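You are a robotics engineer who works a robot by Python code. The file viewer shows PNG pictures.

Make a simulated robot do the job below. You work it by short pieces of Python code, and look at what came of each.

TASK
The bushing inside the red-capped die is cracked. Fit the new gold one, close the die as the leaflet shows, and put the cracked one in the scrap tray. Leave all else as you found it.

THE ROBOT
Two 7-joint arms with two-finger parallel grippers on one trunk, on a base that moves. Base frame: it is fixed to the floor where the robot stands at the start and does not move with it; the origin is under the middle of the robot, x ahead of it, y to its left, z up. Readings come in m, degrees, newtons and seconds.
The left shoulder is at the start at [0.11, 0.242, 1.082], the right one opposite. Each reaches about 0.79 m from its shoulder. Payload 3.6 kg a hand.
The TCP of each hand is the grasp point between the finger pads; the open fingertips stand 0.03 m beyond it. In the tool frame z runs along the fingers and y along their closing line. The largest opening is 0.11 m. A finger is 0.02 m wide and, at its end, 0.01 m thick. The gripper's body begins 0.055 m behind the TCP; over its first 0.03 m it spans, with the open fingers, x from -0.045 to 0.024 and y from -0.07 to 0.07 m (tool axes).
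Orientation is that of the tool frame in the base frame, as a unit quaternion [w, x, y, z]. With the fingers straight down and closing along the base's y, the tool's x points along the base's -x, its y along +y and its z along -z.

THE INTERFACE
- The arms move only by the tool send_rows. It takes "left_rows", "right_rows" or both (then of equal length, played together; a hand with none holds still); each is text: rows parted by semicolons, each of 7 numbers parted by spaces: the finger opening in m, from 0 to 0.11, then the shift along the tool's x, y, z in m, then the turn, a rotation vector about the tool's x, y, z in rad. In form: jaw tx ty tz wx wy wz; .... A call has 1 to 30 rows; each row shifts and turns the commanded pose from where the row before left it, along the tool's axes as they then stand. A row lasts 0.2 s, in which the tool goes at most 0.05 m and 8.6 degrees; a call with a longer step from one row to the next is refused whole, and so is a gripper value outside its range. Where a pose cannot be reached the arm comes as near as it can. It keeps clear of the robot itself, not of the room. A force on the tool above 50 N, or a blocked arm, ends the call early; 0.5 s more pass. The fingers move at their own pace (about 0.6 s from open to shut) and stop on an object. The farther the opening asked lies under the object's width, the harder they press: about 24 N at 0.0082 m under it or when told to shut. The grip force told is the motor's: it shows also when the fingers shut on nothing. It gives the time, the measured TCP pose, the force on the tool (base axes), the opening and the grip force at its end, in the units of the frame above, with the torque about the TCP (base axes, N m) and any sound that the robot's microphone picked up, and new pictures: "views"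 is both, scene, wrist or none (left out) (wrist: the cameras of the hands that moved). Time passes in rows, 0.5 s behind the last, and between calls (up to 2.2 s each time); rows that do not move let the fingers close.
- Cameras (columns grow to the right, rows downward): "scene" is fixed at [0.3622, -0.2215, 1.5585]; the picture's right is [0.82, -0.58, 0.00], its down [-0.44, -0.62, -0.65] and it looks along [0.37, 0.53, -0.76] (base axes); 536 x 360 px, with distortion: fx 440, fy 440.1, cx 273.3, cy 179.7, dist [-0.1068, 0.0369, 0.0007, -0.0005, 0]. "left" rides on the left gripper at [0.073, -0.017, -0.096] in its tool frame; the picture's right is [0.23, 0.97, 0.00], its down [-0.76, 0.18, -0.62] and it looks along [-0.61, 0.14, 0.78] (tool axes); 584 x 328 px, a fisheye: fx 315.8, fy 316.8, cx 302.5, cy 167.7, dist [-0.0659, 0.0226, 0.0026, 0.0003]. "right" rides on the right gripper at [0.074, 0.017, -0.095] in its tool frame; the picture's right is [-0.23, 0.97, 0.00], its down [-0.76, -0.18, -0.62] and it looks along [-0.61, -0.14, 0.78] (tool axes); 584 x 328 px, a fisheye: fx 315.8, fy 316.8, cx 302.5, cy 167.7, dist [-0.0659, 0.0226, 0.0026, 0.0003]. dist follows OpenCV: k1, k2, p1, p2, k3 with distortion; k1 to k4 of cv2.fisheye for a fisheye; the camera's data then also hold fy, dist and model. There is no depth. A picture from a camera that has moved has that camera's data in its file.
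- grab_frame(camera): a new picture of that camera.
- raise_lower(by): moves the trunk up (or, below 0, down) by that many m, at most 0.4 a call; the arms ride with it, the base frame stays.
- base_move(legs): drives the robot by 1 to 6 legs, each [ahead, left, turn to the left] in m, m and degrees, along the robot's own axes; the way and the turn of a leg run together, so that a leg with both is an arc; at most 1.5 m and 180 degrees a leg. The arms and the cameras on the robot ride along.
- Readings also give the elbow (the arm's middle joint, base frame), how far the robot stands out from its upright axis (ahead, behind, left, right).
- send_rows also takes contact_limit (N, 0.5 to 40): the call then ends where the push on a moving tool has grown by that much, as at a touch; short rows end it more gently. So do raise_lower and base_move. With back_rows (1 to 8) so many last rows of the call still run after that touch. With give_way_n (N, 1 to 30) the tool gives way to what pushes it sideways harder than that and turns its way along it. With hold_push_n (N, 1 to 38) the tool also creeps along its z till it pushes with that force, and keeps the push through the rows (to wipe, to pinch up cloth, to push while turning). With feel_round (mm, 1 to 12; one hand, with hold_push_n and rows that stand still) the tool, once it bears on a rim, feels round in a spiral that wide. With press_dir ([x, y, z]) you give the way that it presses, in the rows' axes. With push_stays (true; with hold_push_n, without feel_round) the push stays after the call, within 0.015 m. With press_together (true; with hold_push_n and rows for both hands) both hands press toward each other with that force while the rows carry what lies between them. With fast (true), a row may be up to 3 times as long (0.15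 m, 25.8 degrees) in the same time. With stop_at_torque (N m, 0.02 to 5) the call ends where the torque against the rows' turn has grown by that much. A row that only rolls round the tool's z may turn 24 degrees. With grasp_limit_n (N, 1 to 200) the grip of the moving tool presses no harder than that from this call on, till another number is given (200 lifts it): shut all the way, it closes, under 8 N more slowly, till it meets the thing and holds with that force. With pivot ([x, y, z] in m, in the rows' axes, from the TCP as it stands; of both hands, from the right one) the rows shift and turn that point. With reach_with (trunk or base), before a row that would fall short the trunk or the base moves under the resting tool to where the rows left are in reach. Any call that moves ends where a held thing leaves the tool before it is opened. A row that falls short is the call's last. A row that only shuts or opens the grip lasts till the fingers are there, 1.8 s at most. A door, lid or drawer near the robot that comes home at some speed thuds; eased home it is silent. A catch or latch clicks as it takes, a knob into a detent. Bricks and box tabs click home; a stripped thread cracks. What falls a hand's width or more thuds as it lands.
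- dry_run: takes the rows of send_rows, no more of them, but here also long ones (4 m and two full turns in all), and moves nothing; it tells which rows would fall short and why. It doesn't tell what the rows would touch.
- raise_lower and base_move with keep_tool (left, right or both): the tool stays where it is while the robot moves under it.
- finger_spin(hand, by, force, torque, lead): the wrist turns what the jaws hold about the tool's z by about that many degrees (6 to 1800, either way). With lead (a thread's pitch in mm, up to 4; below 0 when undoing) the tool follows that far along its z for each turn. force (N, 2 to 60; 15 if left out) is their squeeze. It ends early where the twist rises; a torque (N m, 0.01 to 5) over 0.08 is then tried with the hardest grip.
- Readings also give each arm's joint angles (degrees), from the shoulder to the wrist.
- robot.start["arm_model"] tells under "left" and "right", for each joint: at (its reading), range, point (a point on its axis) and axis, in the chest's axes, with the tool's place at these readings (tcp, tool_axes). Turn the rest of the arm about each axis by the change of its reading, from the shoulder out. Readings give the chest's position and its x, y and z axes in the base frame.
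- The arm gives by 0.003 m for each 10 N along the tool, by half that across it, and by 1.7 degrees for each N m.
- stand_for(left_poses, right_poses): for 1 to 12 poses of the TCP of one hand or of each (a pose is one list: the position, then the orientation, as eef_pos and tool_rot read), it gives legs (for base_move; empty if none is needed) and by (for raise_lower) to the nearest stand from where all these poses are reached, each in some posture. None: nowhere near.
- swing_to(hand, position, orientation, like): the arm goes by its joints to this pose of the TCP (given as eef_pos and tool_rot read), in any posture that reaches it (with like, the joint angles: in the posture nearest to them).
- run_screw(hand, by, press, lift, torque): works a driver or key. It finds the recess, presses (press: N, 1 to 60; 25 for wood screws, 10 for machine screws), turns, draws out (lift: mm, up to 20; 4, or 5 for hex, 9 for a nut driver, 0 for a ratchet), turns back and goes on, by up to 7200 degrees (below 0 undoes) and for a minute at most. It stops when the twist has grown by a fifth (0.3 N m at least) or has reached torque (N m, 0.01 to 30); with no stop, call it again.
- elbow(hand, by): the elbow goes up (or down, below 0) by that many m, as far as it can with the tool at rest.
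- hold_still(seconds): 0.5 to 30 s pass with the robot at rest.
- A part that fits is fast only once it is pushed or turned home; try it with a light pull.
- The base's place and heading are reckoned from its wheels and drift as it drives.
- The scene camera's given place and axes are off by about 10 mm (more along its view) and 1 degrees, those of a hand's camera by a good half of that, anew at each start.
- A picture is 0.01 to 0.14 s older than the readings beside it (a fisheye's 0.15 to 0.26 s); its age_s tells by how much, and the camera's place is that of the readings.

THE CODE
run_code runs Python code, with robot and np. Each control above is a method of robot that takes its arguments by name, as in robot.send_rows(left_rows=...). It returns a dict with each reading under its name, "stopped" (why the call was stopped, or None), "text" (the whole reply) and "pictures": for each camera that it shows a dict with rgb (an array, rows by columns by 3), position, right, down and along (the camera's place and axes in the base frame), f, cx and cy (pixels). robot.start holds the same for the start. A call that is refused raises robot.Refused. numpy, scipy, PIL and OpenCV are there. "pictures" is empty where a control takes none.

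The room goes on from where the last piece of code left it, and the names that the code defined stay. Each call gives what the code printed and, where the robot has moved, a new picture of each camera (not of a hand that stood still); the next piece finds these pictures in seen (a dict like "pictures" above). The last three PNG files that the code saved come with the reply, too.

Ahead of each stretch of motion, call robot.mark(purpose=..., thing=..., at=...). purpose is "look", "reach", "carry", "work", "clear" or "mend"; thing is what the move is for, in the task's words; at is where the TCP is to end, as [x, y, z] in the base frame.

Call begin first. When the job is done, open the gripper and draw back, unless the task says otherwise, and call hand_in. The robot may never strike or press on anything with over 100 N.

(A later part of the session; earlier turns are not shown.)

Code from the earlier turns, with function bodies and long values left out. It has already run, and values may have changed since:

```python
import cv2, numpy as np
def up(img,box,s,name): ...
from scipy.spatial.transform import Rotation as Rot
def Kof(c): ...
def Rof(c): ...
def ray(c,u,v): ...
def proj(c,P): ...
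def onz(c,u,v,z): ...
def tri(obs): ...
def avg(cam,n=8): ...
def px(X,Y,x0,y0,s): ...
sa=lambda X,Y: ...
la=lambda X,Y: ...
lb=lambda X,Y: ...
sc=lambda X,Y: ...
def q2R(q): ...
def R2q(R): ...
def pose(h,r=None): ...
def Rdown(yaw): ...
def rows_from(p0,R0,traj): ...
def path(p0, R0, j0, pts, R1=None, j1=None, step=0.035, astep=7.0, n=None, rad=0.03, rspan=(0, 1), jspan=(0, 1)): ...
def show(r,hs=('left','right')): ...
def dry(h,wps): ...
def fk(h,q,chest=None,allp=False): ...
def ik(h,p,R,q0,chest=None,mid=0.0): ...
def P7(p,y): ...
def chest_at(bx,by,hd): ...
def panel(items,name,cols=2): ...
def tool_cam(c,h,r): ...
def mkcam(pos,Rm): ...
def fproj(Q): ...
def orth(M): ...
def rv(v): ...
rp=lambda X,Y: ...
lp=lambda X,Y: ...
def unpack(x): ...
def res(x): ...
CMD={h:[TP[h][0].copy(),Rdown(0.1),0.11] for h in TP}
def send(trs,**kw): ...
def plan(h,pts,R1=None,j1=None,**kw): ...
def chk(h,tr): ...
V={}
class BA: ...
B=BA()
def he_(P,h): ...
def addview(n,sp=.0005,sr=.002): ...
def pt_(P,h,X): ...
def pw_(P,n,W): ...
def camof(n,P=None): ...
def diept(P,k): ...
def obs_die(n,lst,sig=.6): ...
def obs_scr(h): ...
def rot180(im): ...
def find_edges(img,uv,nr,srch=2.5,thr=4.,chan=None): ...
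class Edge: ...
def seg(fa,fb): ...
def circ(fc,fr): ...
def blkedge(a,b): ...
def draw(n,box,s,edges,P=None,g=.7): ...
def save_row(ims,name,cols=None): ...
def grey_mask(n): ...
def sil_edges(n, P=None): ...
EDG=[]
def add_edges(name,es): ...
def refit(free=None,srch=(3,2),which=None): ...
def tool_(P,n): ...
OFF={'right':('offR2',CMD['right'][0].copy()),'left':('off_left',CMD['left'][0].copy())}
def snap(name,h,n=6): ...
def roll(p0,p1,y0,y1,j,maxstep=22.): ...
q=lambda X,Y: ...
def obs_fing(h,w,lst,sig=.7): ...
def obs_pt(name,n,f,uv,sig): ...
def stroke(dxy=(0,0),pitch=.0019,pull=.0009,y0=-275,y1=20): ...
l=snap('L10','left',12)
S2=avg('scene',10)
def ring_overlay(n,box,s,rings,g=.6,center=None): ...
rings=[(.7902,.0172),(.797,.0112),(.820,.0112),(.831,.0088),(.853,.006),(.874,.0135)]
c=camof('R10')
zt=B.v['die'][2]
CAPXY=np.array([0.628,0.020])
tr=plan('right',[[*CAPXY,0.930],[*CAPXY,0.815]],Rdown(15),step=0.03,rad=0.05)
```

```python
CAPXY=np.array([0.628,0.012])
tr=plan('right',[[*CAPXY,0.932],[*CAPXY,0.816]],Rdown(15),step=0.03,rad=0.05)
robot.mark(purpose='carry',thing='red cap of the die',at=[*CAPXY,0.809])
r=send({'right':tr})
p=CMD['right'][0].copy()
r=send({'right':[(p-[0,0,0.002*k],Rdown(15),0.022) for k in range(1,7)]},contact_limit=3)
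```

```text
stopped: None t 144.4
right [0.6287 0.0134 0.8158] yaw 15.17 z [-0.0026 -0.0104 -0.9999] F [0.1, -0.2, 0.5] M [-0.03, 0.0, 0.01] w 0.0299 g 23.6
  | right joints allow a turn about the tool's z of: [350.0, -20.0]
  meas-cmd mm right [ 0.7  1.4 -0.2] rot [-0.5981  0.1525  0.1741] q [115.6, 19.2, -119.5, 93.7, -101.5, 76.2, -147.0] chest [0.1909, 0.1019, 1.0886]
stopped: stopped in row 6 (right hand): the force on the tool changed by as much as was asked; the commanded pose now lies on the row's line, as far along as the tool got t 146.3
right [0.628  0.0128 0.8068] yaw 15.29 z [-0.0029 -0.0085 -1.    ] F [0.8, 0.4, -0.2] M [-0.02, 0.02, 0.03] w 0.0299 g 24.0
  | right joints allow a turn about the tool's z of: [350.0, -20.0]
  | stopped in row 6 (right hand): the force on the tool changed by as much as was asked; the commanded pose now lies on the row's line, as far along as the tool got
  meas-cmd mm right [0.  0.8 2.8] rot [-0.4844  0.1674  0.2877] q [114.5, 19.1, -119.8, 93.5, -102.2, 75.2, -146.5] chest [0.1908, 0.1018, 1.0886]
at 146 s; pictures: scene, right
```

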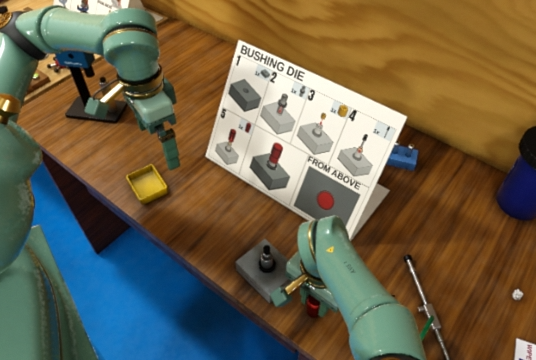

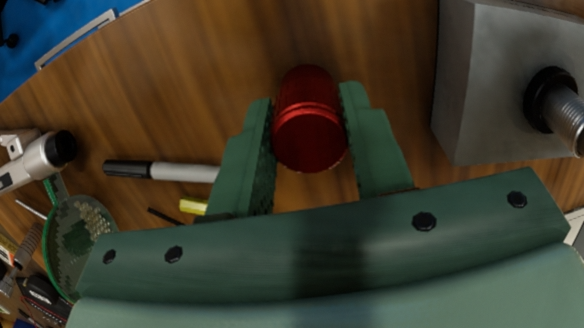

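```python
snap('R11','right')
CMD['right']=[np.array([0.628,0.012,0.8068]),Rot.from_rotvec([-.005,.002,.004])*Rdown(15),0.022]
CAPDOWN=CMD['right'][0].copy()
OFF['right']=('offR3',CMD['right'][0].copy());B.add('offR3',np.zeros(6),[.001]*3+[.003]*3)
p,R,_=CMD['right']
robot.mark(purpose='clear',thing='red cap of the die',at=[*CAPXY,0.86])
tr=[(p,R,0.042)]
tr+=path(p,R,0.042,[[*CAPXY,0.907],[0.5986,0.1276,0.905]],Rdown(8),0.028,step=0.03,rad=0.04,jspan=(.4,.9),rspan=(.15,1))
robot.mark(purpose='reach',thing='pin of the die',at=[0.5986,0.1276,0.870])
print(chk('right',tr))
r=send({'right':tr})
```

```text
every row is in reach
stopped: None t 149.2
right [0.5982 0.1299 0.9042] yaw 8.15 z [-0.0038 -0.0023 -1.    ] F [0.3, -0.3, -0.7] M [0.03, 0.0, -0.02] w 0.0277 g 0.1
  | right joints allow a turn about the tool's z of: [310.0, -30.0]
  meas-cmd mm right [-0.4  2.3 -0.8] rot [-0.1304  0.2207  0.1467] q [122.7, 4.2, -110.6, 87.9, -95.1, 86.2, -136.0] chest [0.1908, 0.1018, 1.0886]
at 149 s; pictures: scene, right
```

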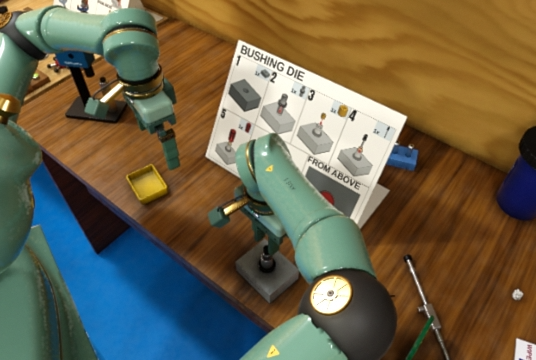

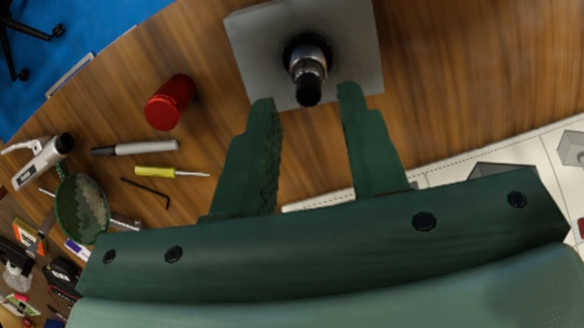

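```python
snap('R12','right',10);snap('L12','left',12)
addview('R12',.0003,.001);addview('L12',.0008,.002);B.v['dv_L12']=B.v['dv_L10'].copy()
for n in ('R12','L12'):
    es=sil_edges(n);add_edges('blk'+n,es)
    for sr in (3,2):
        for e in es: e.find(B.v,sr)
        B.solve(['dv_'+n,'offR3'])
B.rep(['dv_R12','offR3','dv_L12'])
rings=[(.7902,.0172),(.825,.0115),(.835,.009),(.856,.006)]
save_row([ring_overlay('R12',(275,25,340,115),11,rings),ring_overlay('L12',(75,50,145,120),13,rings)],'a.png')
panel([(V['R11']['f32'],(515,55,584,175),8,.7)],'b.png',1)
```

```text
dv_R12 [-0.02 -0.01 -0.05  0.    0.05 -0.04] +- [0.]
offR3 [-0.2  -0.08 -0.53 -0.45  0.1  -0.14] +- [0.34 0.14 0.44 2.83 2.93 2.25]
dv_L12 [-0.36 -0.19  0.21 -0.67  0.45 -0.71] +- [0.6  0.6  0.67 1.55 1.73 1.83]
at 149 s; pictures: a.png, b.png
```

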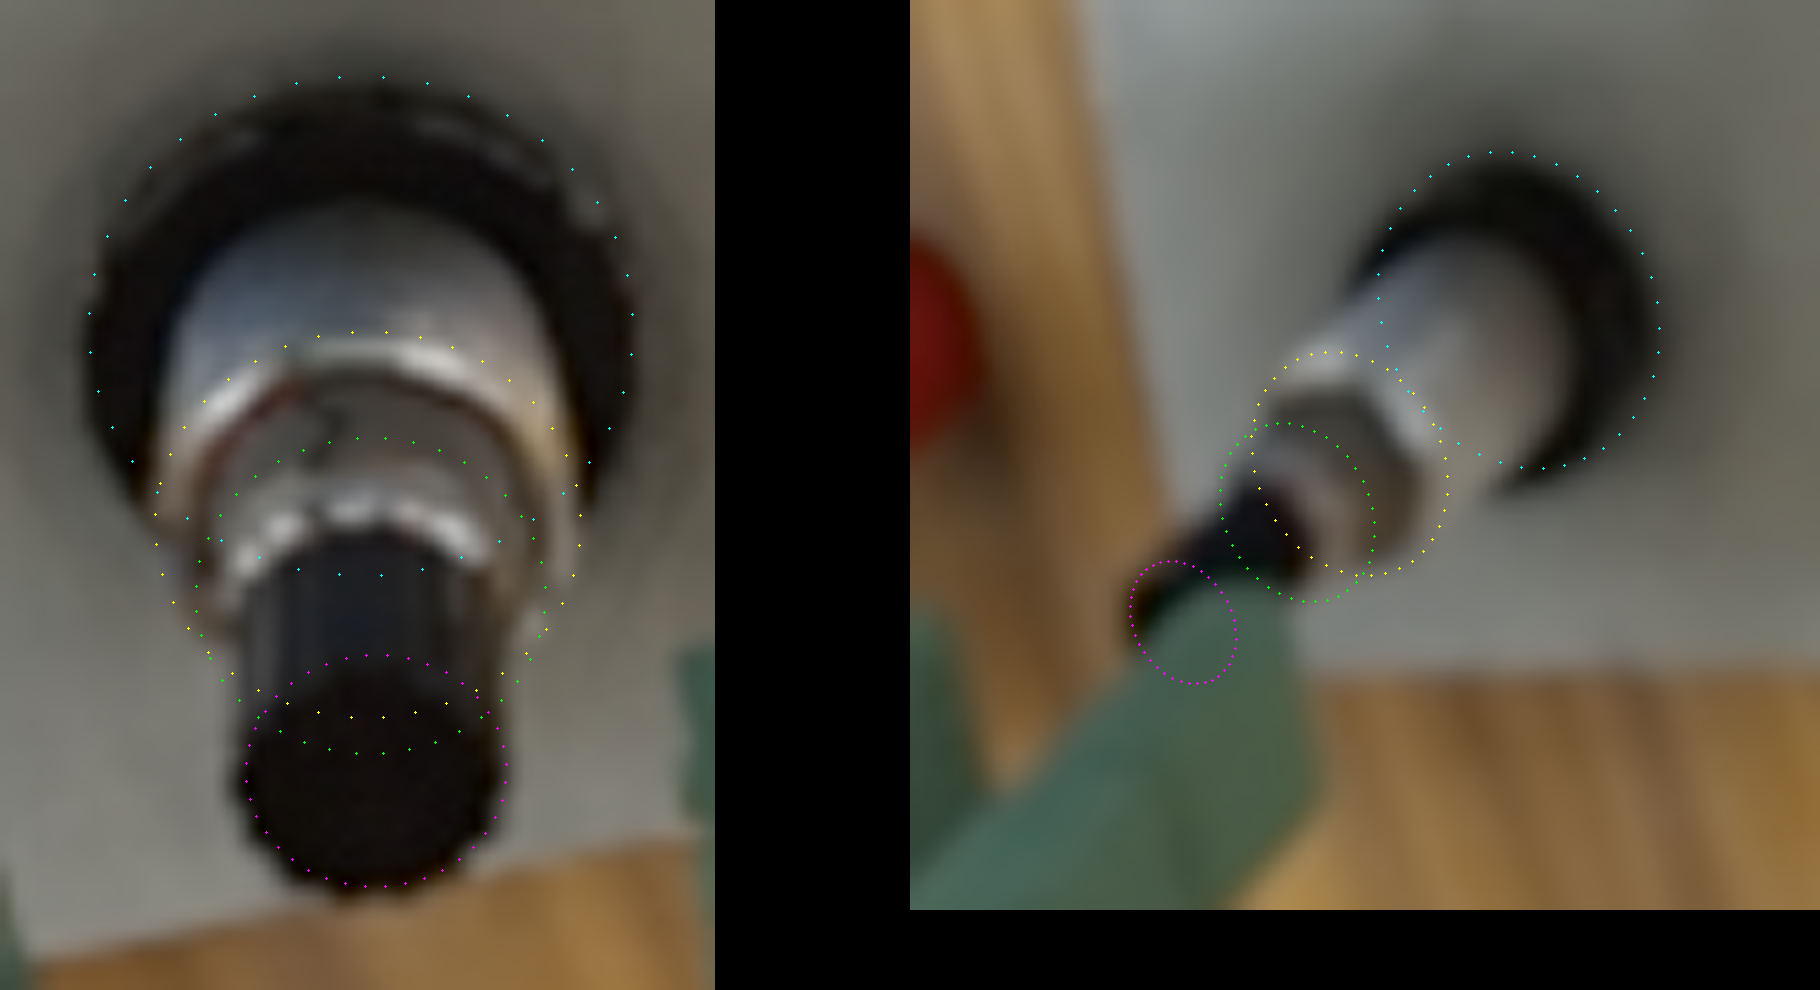

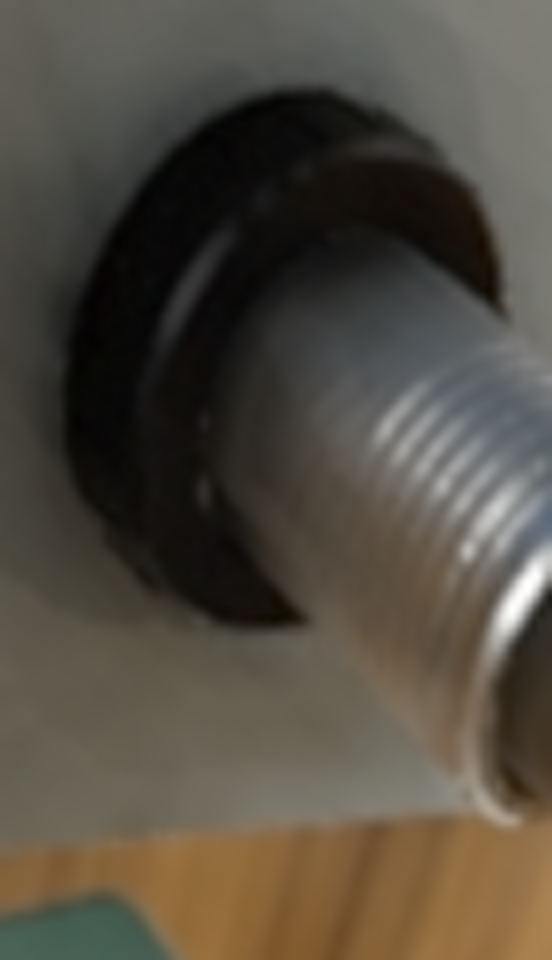

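```python
PIN=np.array([0.5988,0.1276,0.8725])
tr=plan('right',[PIN],Rdown(8),0.024,step=0.012)
tr+=[(PIN,Rdown(8),0.024),(PIN,Rdown(8),0.002),(PIN,Rdown(8),0.002)]
robot.mark(purpose='reach',thing='pin of the die',at=list(PIN))
r=send({'right':tr})
```

```text
stopped: None t 151.1
right [0.5992 0.1287 0.8733] yaw 8.26 z [-0.0024  0.0058 -1.    ] F [0.2, 1.1, -0.4] M [-0.02, 0.02, -0.02] w 0.0136 g 24.3
  | right joints allow a turn about the tool's z of: [330.0, -30.0]
  meas-cmd mm right [0.4 1.1 0.8] rot [0.3351 0.1383 0.2611] q [119.2, 3.9, -112.2, 88.0, -97.3, 82.7, -133.6] chest [0.1908, 0.1019, 1.0886]
at 151 s; pictures: scene, right
```

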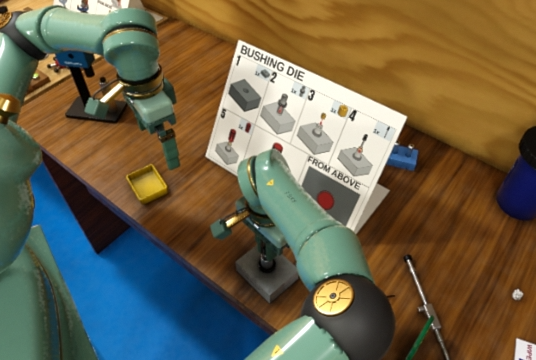

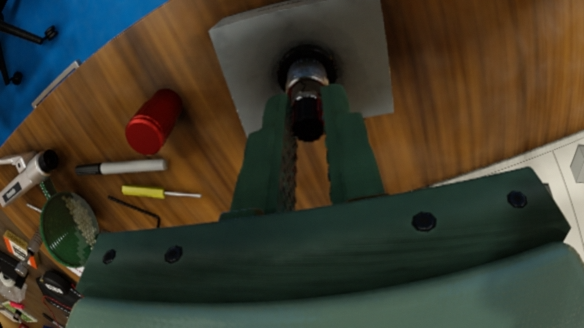

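```python
snap('R13','right',10);snap('L13','left',12)
addview('R13',.0003,.001);addview('L13',.0008,.002);B.v['dv_L13']=B.v['dv_L12'].copy()
es=sil_edges('R13');add_edges('blkR13',es)
for sr in (3,2):
    for e in es: e.find(B.v,sr)
    B.solve(['dv_R13'])
B.rep(['dv_R13'])
rings=[(.7902,.0172),(.8255,.0115),(.837,.009),(.8565,.0063)]
save_row([ring_overlay('R13',(270,45,345,150),9,rings,.5),ring_overlay('L13',(75,50,145,120),13,rings)],'a.png')
```

```text
dv_R13 [ 0.51  0.75 -0.02  0.68 -0.42 -0.2 ] +- [0.19 0.13 0.2  1.06 1.   0.96]
at 151 s; pictures: a.png
```

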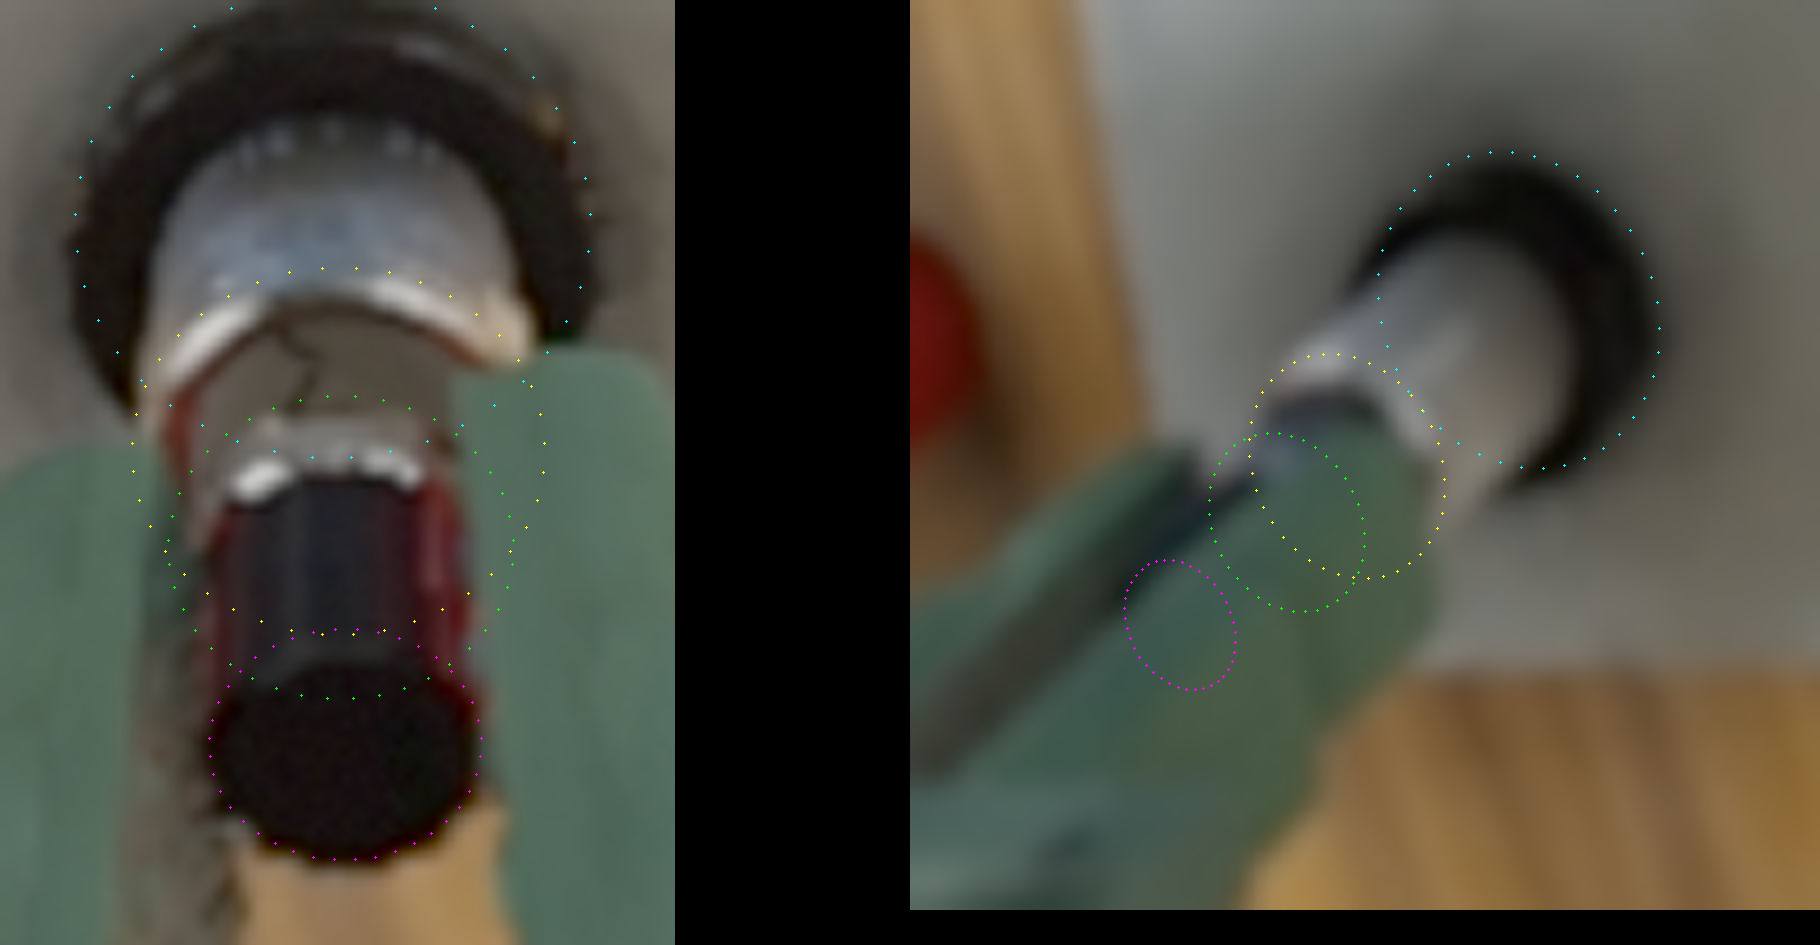

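```python
tr=plan('right',[PIN+[0,0,0.062]],step=0.008)
robot.mark(purpose='work',thing='pin of the die',at=list(tr[-1][0]))
r=send({'right':tr},contact_limit=6)
```

```text
stopped: None t 154.3
right [0.6    0.1289 0.9341] yaw 8.15 z [-0.0003  0.004  -1.    ] F [0.5, -0.6, -0.3] M [0.03, -0.02, -0.04] w 0.0136 g 23.7
  | right joints allow a turn about the tool's z of: [310.0, -30.0]
  meas-cmd mm right [ 1.2  1.3 -0.4] rot [0.2287 0.016  0.1467] q [125.7, 4.8, -109.1, 87.5, -93.4, 88.9, -138.2] chest [0.1908, 0.1019, 1.0886]
at 154 s; pictures: scene, right
```

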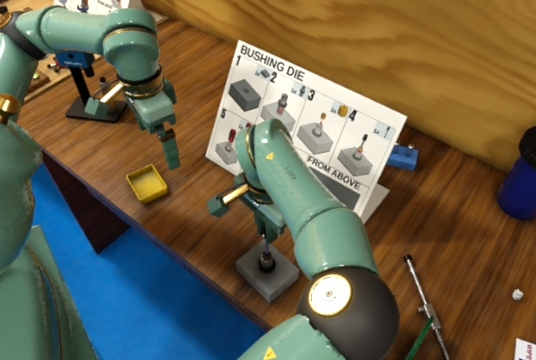

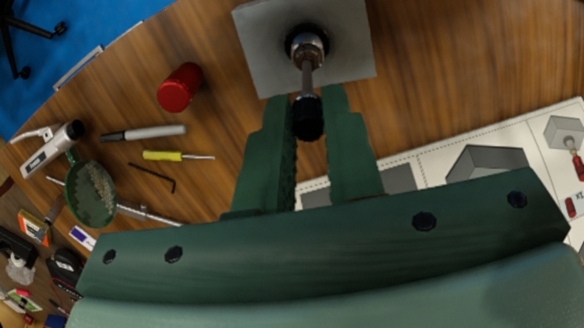

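```python
snap('R14','right',10);snap('L14','left',12)
addview('R14',.0006,.001);addview('L14',.0008,.002);B.v['dv_L14']=B.v['dv_L12'].copy()
es=sil_edges('R14');add_edges('blkR14',es)
for sr in (3,2):
    for e in es: e.find(B.v,sr)
    B.solve(['dv_R14'])
B.rep(['dv_R14'])
rings=[(.8255,.0115),(.837,.009),(.837,.003),(.85,.003),(.9,.0065)]
save_row([ring_overlay('R14',(275,15,340,115),9,rings,.6),ring_overlay('L14',(45,55,145,145),10,rings)],'a.png')
```

```text
dv_R14 [ 0.63  0.3  -0.51  0.22 -0.22 -0.19] +- [0.27 0.18 0.38 0.98 0.99 0.98]
at 154 s; pictures: a.png
```

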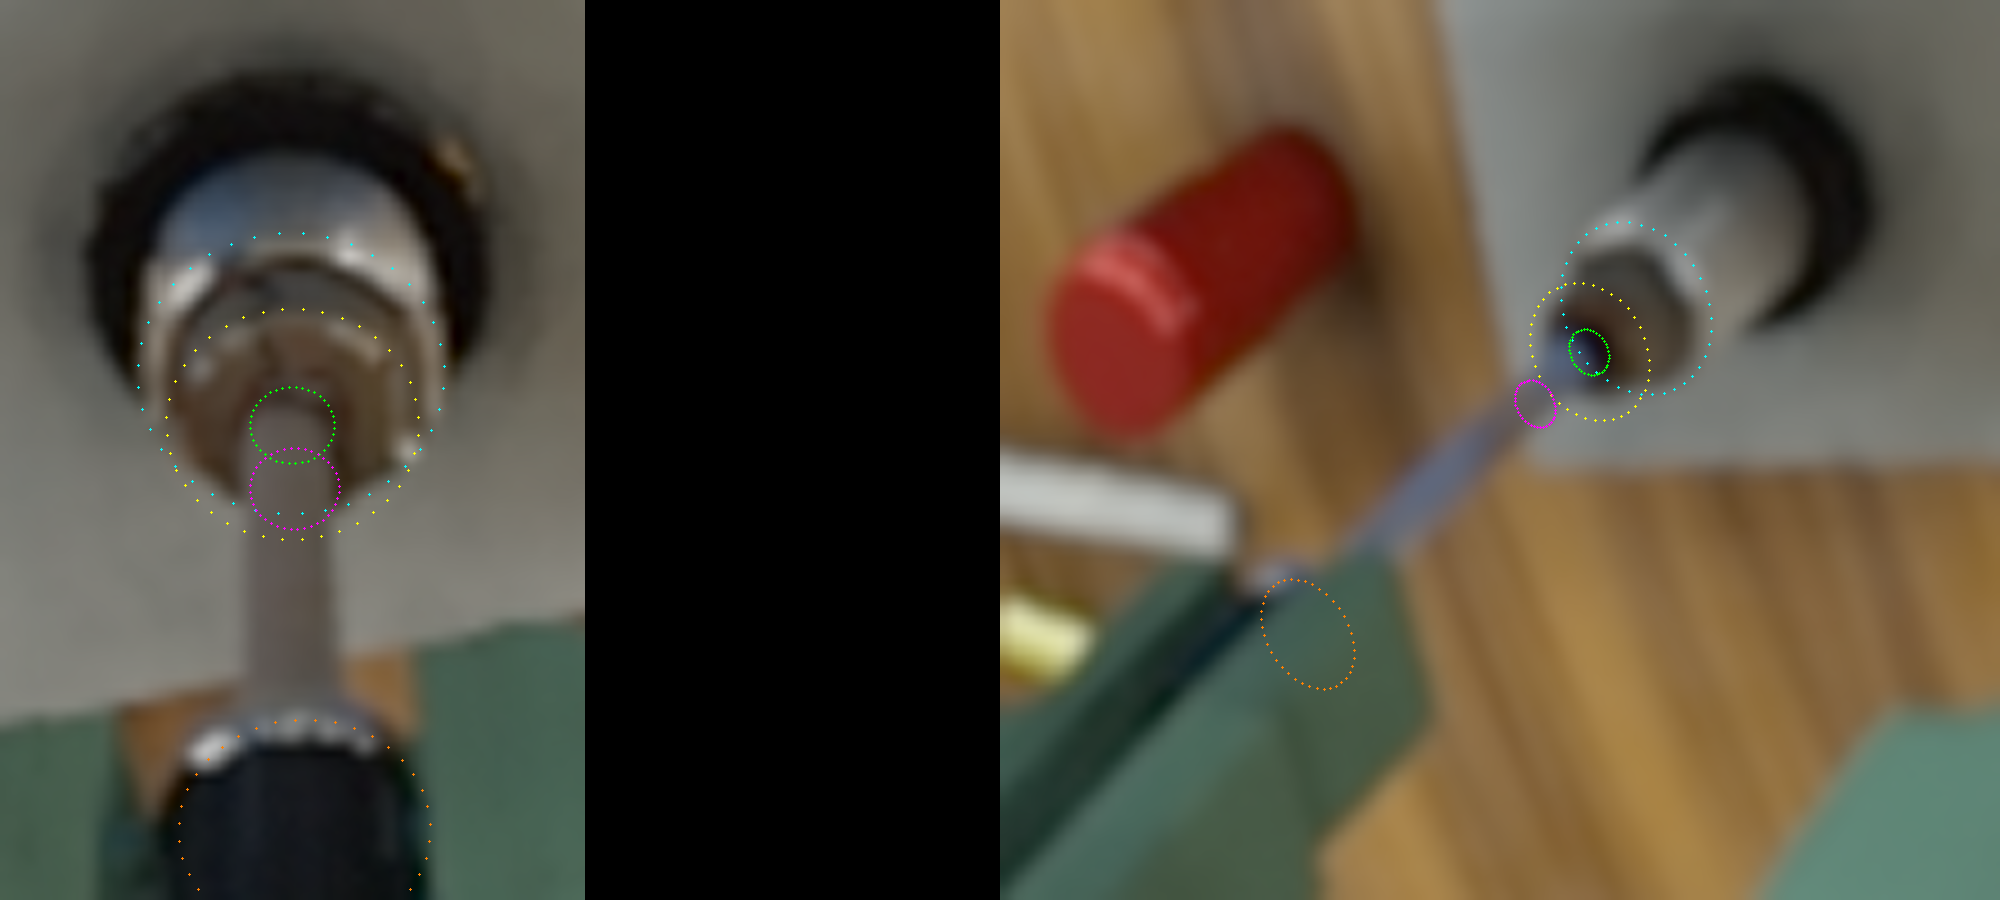

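```python
PINUP=CMD['right'][0].copy()
def both(ta,tb,da=0,db=0,ha='left',hb='right'):
    ta=[tuple(CMD[ha])]*da+ta;tb=[tuple(CMD[hb])]*db+tb;n=max(len(ta),len(tb))
    return {ha:ta+[ta[-1]]*(n-len(ta)),hb:tb+[tb[-1]]*(n-len(tb))}
trr=plan('right',[PINUP+[0,0,0.022],[0.612,-0.065,0.925]],Rdown(15),step=0.03,rad=0.012,rspan=(.15,1))
trl=plan('left',[[0.5986,0.145,0.92],[0.5986,0.1277,0.885]],Rdown(25),0.030,step=0.035,rad=0.03)
print(np.array([t[0] for t in trr]));print(np.array([t[0] for t in trl]))
T=both(trl,trr,da=4)
print(robot.dry_run(left_rows=rows_from(*CMD['left'][:2],T['left']),right_rows=rows_from(*CMD['right'][:2],T['right']))['text'])
```

```text
[[ 0.5988  0.1276  0.9407]
 [ 0.5993  0.1199  0.9548]
 [ 0.6012  0.0931  0.9509]
 [ 0.603   0.0663  0.9465]
 [ 0.6048  0.0396  0.9421]
 [ 0.6067  0.0128  0.9377]
 [ 0.6085 -0.0139  0.9334]
 [ 0.6103 -0.0407  0.929 ]
 [ 0.6116 -0.0589  0.926 ]
 [ 0.612  -0.065   0.925 ]]
[[0.5127 0.3357 1.0323]
 [0.52   0.3195 1.0228]
 [0.5318 0.2934 1.0074]
 [0.5435 0.2673 0.992 ]
 [0.5553 0.2411 0.9766]
 [0.5671 0.215  0.9612]
 [0.5788 0.1889 0.9459]
 [0.5905 0.1629 0.9303]
 [0.5982 0.1401 0.9088]
 [0.5986 0.1307 0.891 ]
 [0.5986 0.1277 0.885 ]]
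every row is in reach
at 154 s; pictures: scene
```

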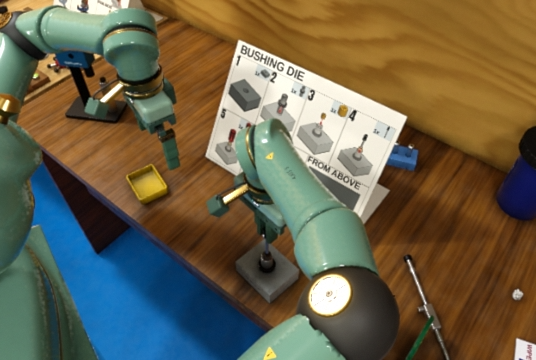

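```python
robot.mark(purpose='reach',thing='cracked bushing',at=[0.5986,0.1277,0.857])
r=send(T)
```

```text
stopped: None t 158.7
left [0.5981 0.1279 0.8859] yaw 24.96 z [-0.005  -0.0052 -1.    ] F [0.3, 0.1, 0.5] M [0.02, 0.02, 0.0] w 0.03 g 0.0
right [ 0.6114 -0.0634  0.9249] yaw 14.82 z [-0.002  -0.0003 -1.    ] F [-0.6, 0.4, -0.5] M [-0.01, 0.02, -0.01] w 0.0136 g 24.0
  | left joints allow a turn about the tool's z of: [70.0, -300.0]
  | right joints allow a turn about the tool's z of: [360.0, -10.0]
  meas-cmd mm left [-0.5  0.2  0.9] rot [-0.2983  0.2861 -0.0419] q [101.4, 16.9, -87.8, 96.3, -128.8, 111.6, -112.1] chest [0.1908, 0.1016, 1.0886]
  meas-cmd mm right [-0.6  1.6 -0.1] rot [-0.015   0.1136 -0.1816] q [130.1, 34.9, -117.8, 105.3, -97.9, 87.3, -157.6] chest [0.1908, 0.1016, 1.0886]
at 159 s; pictures: scene, right, left
```

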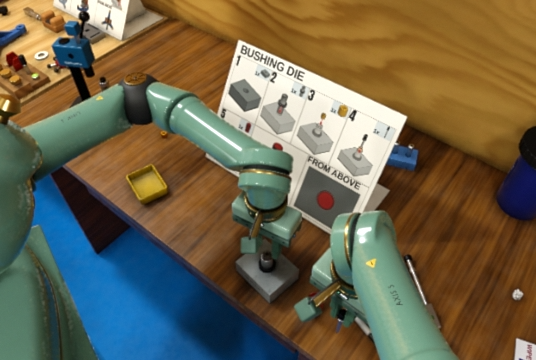

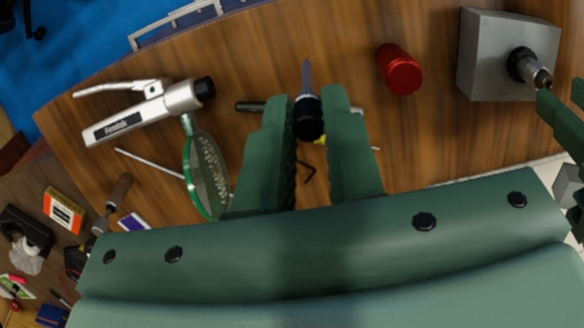

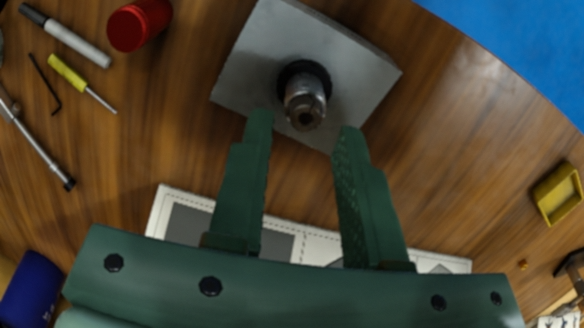

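```python
snap('R15','right',12);snap('L15','left',12)
addview('R15',.0006,.0015);addview('L15',.0006,.002)
NEW=[]
for n in ('R15','L15'):
    es=sil_edges(n);add_edges('blk'+n,es);NEW+=es
    for sr in (5,3,2):
        for e in es: e.find(B.v,sr)
        B.solve(['dv_'+n])
B.rep(['dv_R15','dv_L15'])
save_row([draw('R15',(445,0,584,130),5,EDG),draw('L15',(200,0,410,170),4,EDG)],'a.png')
rings=[(.7902,.0172),(.8255,.0115),(.8335,.0085),(.8335,.003)]
save_row([ring_overlay('R15',(500,35,584,125),10,rings,.6),ring_overlay('L15',(240,50,370,170),8,rings)],'b.png')
```

```text
dv_R15 [ 0.78 -0.89 -0.22 -0.91 -0.47 -1.2 ] +- [0.]
dv_L15 [ 0.4  -1.34 -0.87 -1.   -0.55 -0.61] +- [0.29 0.22 0.28 1.99 1.88 1.74]
at 159 s; pictures: a.png
```

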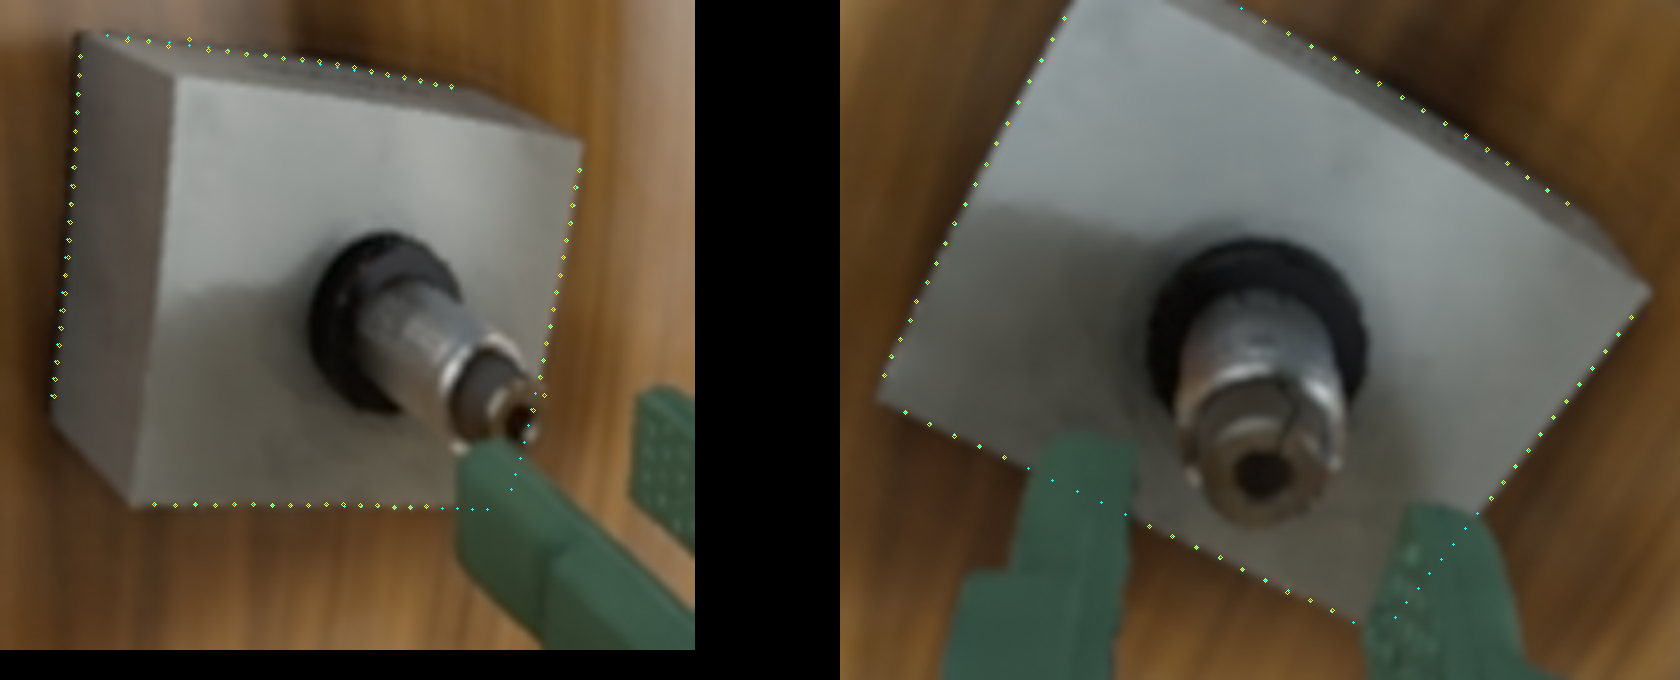

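```python
import os
print(sorted(os.listdir('.')))
rings=[(.7902,.0172),(.8255,.0115),(.8335,.0085),(.8335,.003)]
A=ring_overlay('R15',(504,40,584,120),11,rings,.6);Bm=ring_overlay('L15',(250,80,365,165),9,rings)
# left fingertips as the model has them
pl,Rl=tool_(B.v,'L15');fx=B.v['fgx'][0];fw,fz=B.v['fg']
F=np.array([[fx+a*fw,b*.015,fz] for a in (1,-1) for b in (-1,1)])
for im,n,box,s in ((A,'R15',(504,40),11),(Bm,'L15',(250,80),9)):
    for u in pw_(B.v,n,pl+F@Rl.T): cv2.drawMarker(im,tuple(np.round((u-box+.5)*s-.5).astype(int).tolist()),(255,0,0),cv2.MARKER_CROSS,12,1)
save_row([A,Bm],'c.png')
```

```text
['.link', '.mark', '.new', '.shown', 'a.png', 'b.png', 'c.png', 'now.json', 'pics', 'printed.txt']
at 159 s; pictures: none, as the robot has not moved
```

View /workdir/runs/start0/c.png

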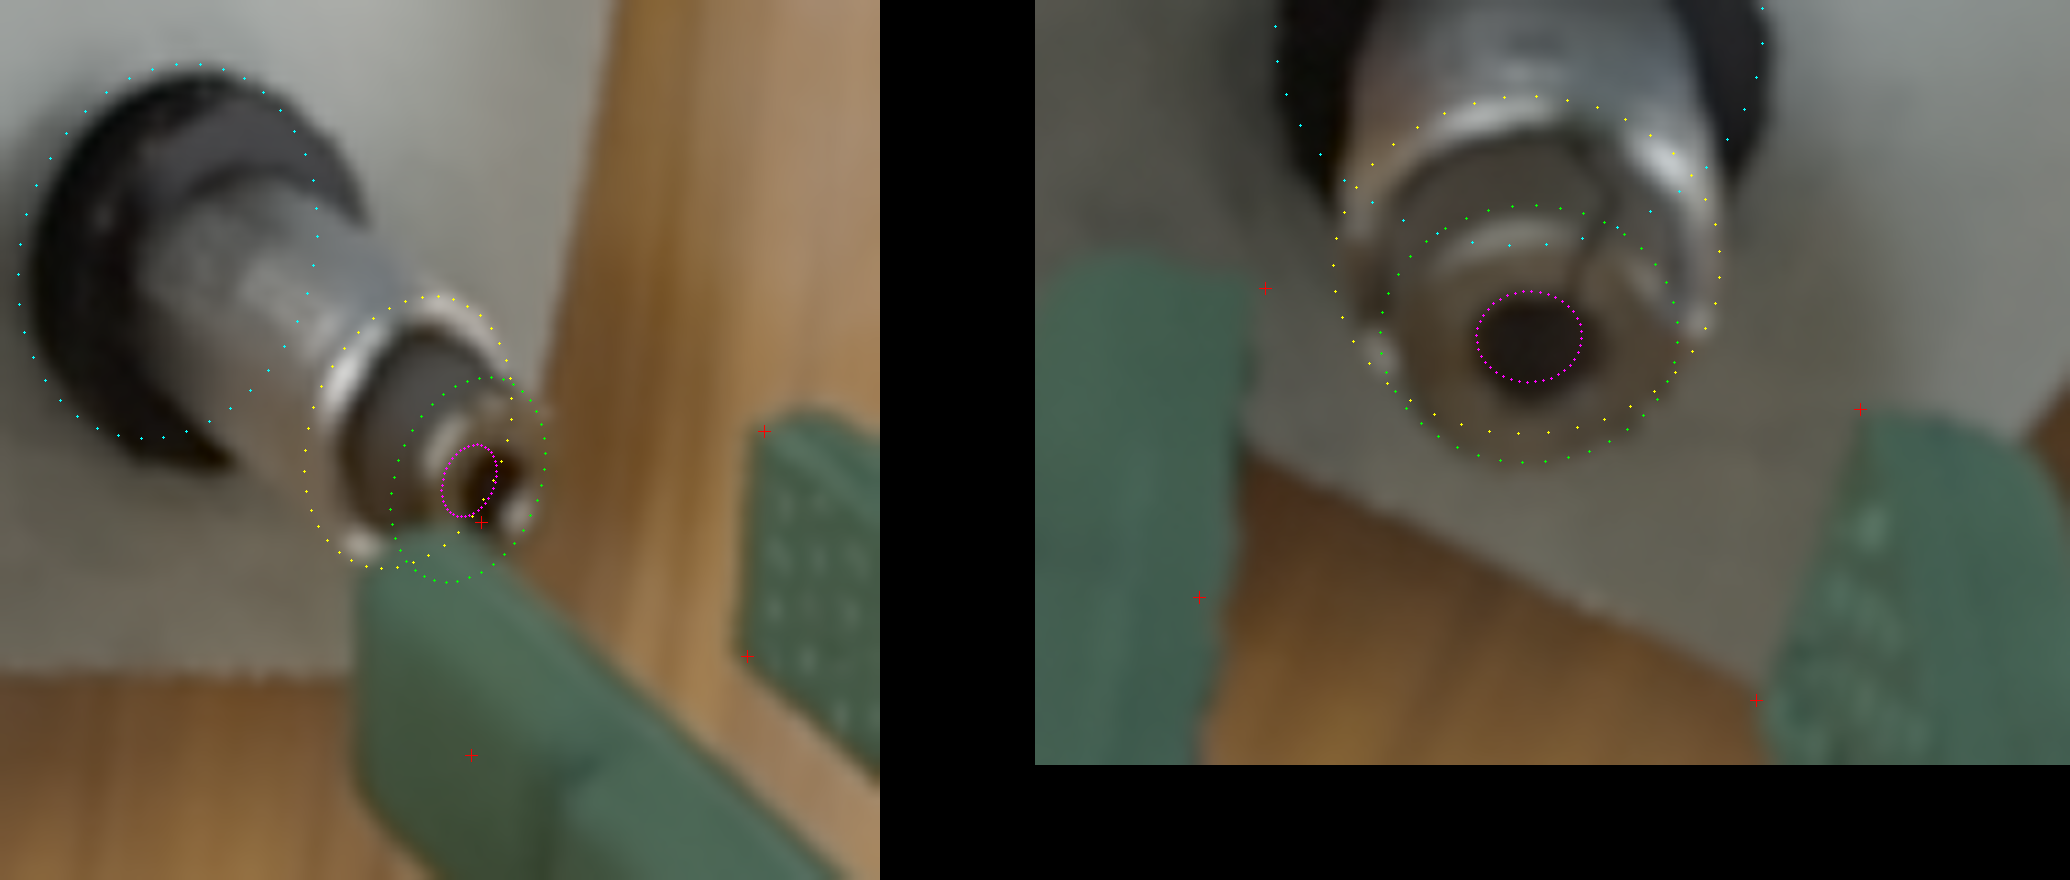

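```python
B.add('bush',[0,0,.8355],[.0004,.0004,.01])
fb=lambda P:np.r_[P['die'][:2]+P['bush'][:2],P['bush'][2]]
obs_pt('bush R15','R15',fb,px(490,488,504,40,11),.5)
obs_pt('bush L15','L15',fb,px(1533-1035,350,250,80,9),.4)
def ftip(n,a,b,w):
    def f(P):
        p,Rm=tool_(P,n);return p+Rm@np.array([P['fgx'][0]+a*P['fg'][0],b*w/2,P['fg'][1]])
    return f
obs_pt('ft R15a','R15',ftip('L15',1,1,.03),px(755,425,504,40,11),.7)
obs_pt('ft R15b','R15',ftip('L15',-1,1,.03),px(733,657,504,40,11),.7)
obs_fing('left',.03,[((1,-1),px(1262-1035,285,250,80,9)),((1,1),px(1860-1035,415,250,80,9)),((-1,1),px(1756-1035,705,250,80,9))])
import time;t0=time.time();B.solve();print(time.time()-t0)
B.rep(['he_right','he_left','off_left','fg','fgx','die','blk','bush','offR3','dv_L15','dv_R15'])
for n,t in B.terms:
    if n[:4] in('bush','ft R','fing'): print(n,np.round(np.ravel(t(B.v)),1))
p,Rm=tool_(B.v,'L15');print('bush - tool',(fb(B.v)-p)*1e3,Rm[:,2], 'tool-cmd',(p-CMD['left'][0])*1e3)
```

```text
11.146925926208496
he_right [-6.04 -5.26 -1.62 -5.94  3.68 -7.45] +- [0.53 0.19 0.59 1.98 1.33 1.32]
he_left [  4.27  -2.59   6.57 -11.82  11.23   3.14] +- [0.55 0.29 0.6  2.46 2.01 1.59]
off_left [ 0.18 -0.45 -0.19 -0.14  0.21  0.03] +- [0.55 0.55 0.53 1.62 1.73 1.72]
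fg [ 9.34 29.97] +- [0.1 0.5]
fgx [1.35] +- [0.41]
die [598.58 127.84 754.06 141.37] +- [0.36 0.3  0.9  2.06]
blk [39.93 50.13 37.23] +- [0.14 0.15 0.53]
bush [ -0.22  -0.04 836.53] +- [0.3  0.3  0.98]
offR3 [ 0.1   0.25 -0.68 -0.51  1.44 -1.15] +- [0.43 0.37 0.46 2.59 2.61 1.98]
dv_L15 [ 0.22 -0.45 -0.49 -0.13  0.03 -0.32] +- [0.48 0.49 0.49 1.85 1.84 1.83]
dv_R15 [ 0.41 -0.47 -0.13 -0.7  -0.16 -0.76] +- [0.45 0.53 0.48 1.38 1.41 1.45]
fing right 0.110 [-1.9 -0.3  0.1 -0.8 -0.2  0.1  0.  -0.1]
fing left 0.110 [-0.9  0.6  0.6  0.1  0.3  0.6  0.1  0.3]
fing right 0.055 [ 0.8 -0.   0.9 -0.5 -1.   0.1]
fing right 0.042 [ 0.9 -0.3  2.6  1.4 -1.4 -0.4]
bush R15 [-0.6  0. ]
bush L15 [0.1 0.3]
ft R15a [0.5 0.6]
ft R15b [ 1.2 -0.1]
fing left 0.030 [ 0.5  0.6 -0.1 -1.  -0.1 -0.7]
bush - tool [ -0.6196   1.0094 -47.7985] [-0.0002 -0.0003 -1.    ] tool-cmd [ 0.3728 -0.9161 -0.6676]
at 159 s; pictures: none, as the robot has not moved
```

```python
BU=np.array([0.5981,0.1286,0.8602])
tr=plan('left',[BU],Rdown(25),0.027,step=0.009)
tr+=[(BU,Rdown(25),0.027),(BU,Rdown(25),0.011),(BU,Rdown(25),0.011)]
robot.mark(purpose='reach',thing='cracked bushing',at=list(BU))
r=send({'left':tr})
```

```text
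stopped: None t 160.8
left [0.5973 0.1296 0.8602] yaw 25.07 z [-0.0046 -0.0072 -1.    ] F [-2.1, -0.1, 1.9] M [0.0, 0.06, 0.04] w 0.0209 g 24.2
  | left joints allow a turn about the tool's z of: [70.0, -300.0]
  meas-cmd mm left [-0.8  1.   0. ] rot [-0.4101  0.2613  0.07  ] q [98.7, 17.1, -89.1, 96.3, -130.1, 108.9, -110.8] chest [0.1907, 0.1017, 1.0886]
at 161 s; pictures: scene, left
```

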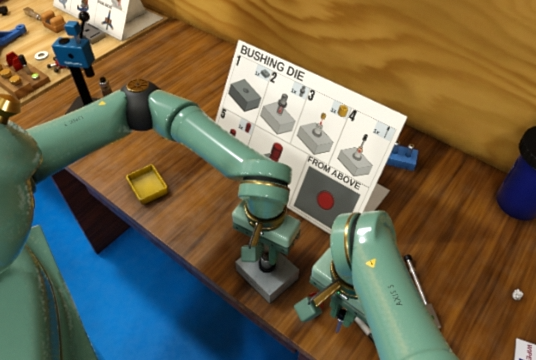

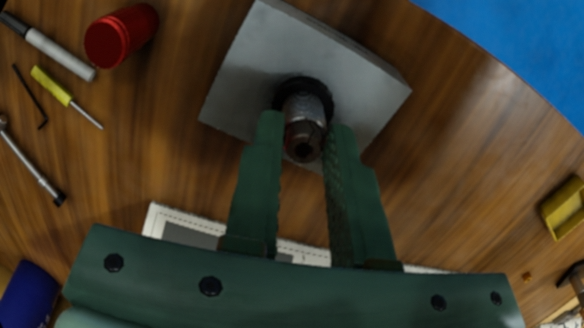

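```python
snap('R16','right',12);snap('L16','left',12)
addview('R16',.0006,.0015);addview('L16',.0006,.002);B.v['dv_R16']=B.v['dv_R15'].copy()
for n in ('R16','L16'):
    es=sil_edges(n);add_edges('blk'+n,es)
    for sr in (3,2):
        for e in es: e.find(B.v,sr)
        B.solve(['dv_'+n])
B.rep(['dv_R16','dv_L16'])
def fingers_on(im,n,ln,w,box,s):
    pl,Rl=tool_(B.v,ln);fx=B.v['fgx'][0];fw,fz=B.v['fg']
    F=np.array([[fx+a*fw,b*w/2,fz] for a in (1,-1) for b in (-1,1)])
    for u in pw_(B.v,n,pl+F@Rl.T): cv2.drawMarker(im,tuple(np.round((u-box[:2]+.5)*s-.5).astype(int).tolist()),(255,0,0),cv2.MARKER_CROSS,12,1)
    return im
rings=[(.8275,.011),(.8365,.0085)]
ba=(504,40,584,120);bb=(260,85,350,175)
save_row([fingers_on(ring_overlay('R16',ba,11,rings,.6),'R16','L16',.0209,ba,11),fingers_on(ring_overlay('L16',bb,10,rings),'L16','L16',.0209,bb,10)],'a.png')
print(tool_(B.v,'L16')[0])
```

```text
dv_R16 [ 0.3  -0.42 -0.11 -0.41 -0.24 -0.54] +- [0.]
dv_L16 [-0.71 -1.07 -0.59 -0.48  0.85 -0.19] +- [0.26 0.17 0.22 1.89 1.97 1.66]
[0.5975 0.1271 0.8594]
at 161 s; pictures: a.png
```

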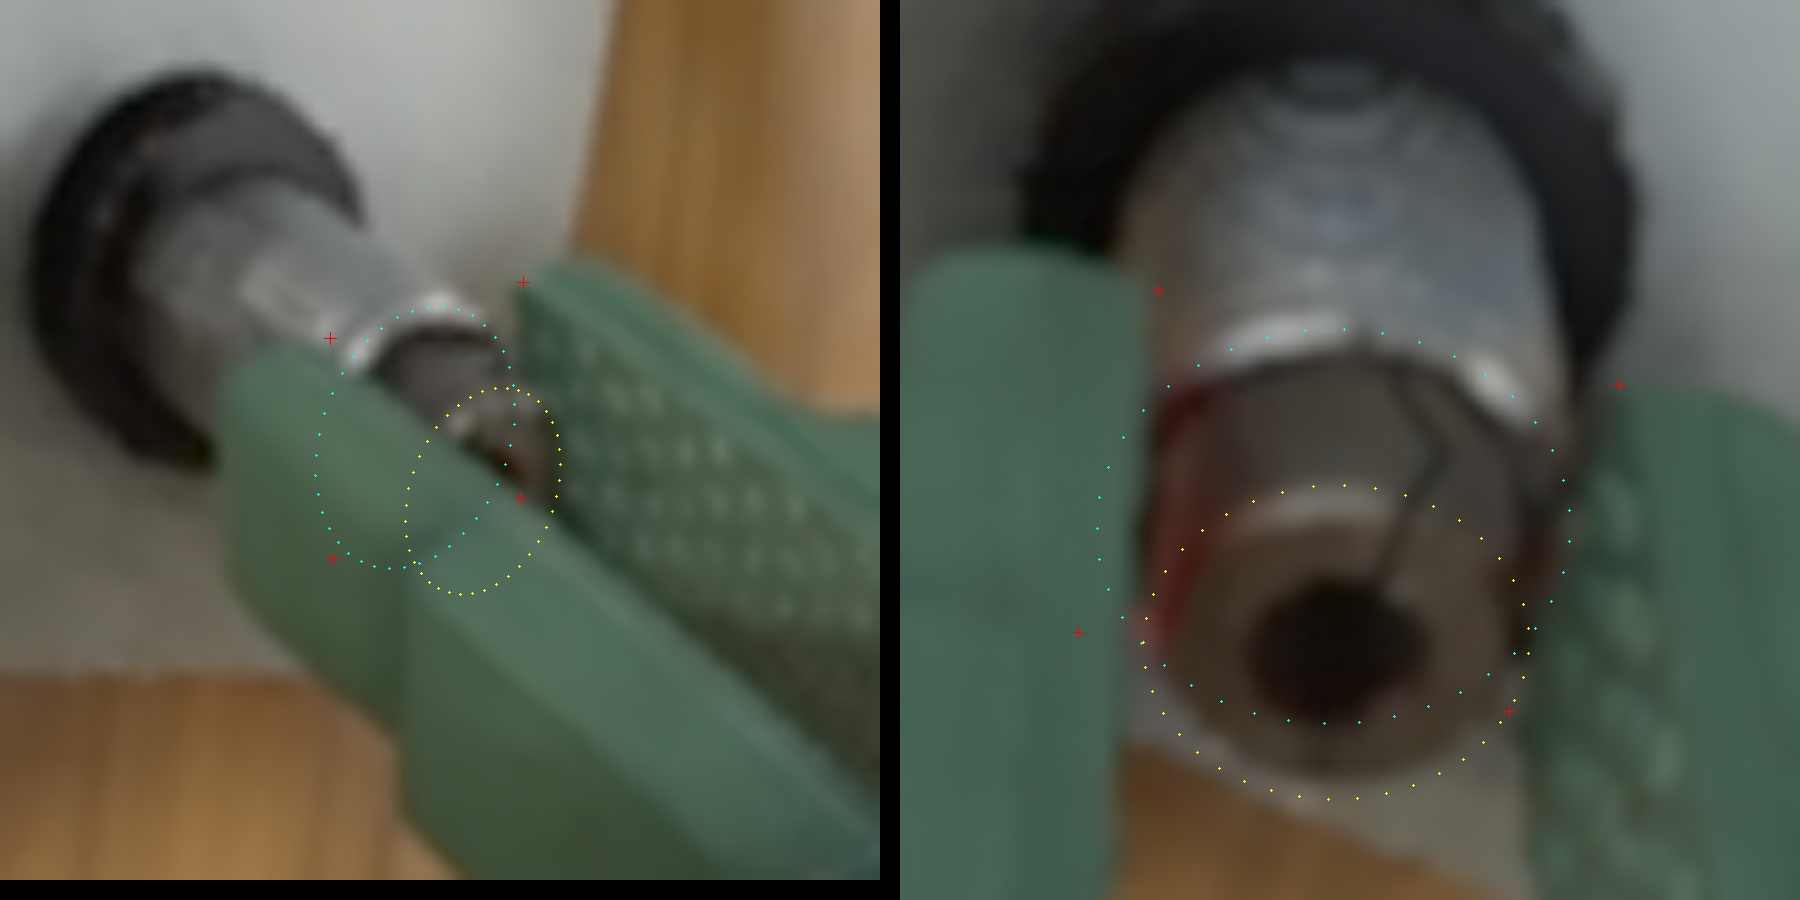

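```python
BU=BU+[0.0004,0.0003,0.0023]
tr=[(CMD['left'][0],Rdown(25),0.025),(BU,Rdown(25),0.025),(BU,Rdown(25),0.025),(BU,Rdown(25),0.011),(BU,Rdown(25),0.011)]
robot.mark(purpose='mend',thing='cracked bushing',at=list(BU))
r=send({'left':tr})
```

```text
stopped: None t 162.5
left [0.5983 0.1295 0.8623] yaw 25.29 z [-0.0009  0.0039 -1.    ] F [0.2, 0.7, 1.4] M [0.03, 0.02, 0.0] w 0.0151 g 10.0
  | left joints allow a turn about the tool's z of: [70.0, -300.0]
  meas-cmd mm left [-0.2  0.6 -0.2] rot [0.2237 0.0496 0.2937] q [99.3, 16.9, -89.3, 96.2, -130.1, 109.3, -110.8] chest [0.1907, 0.1016, 1.0887]
at 163 s; pictures: scene, left
```

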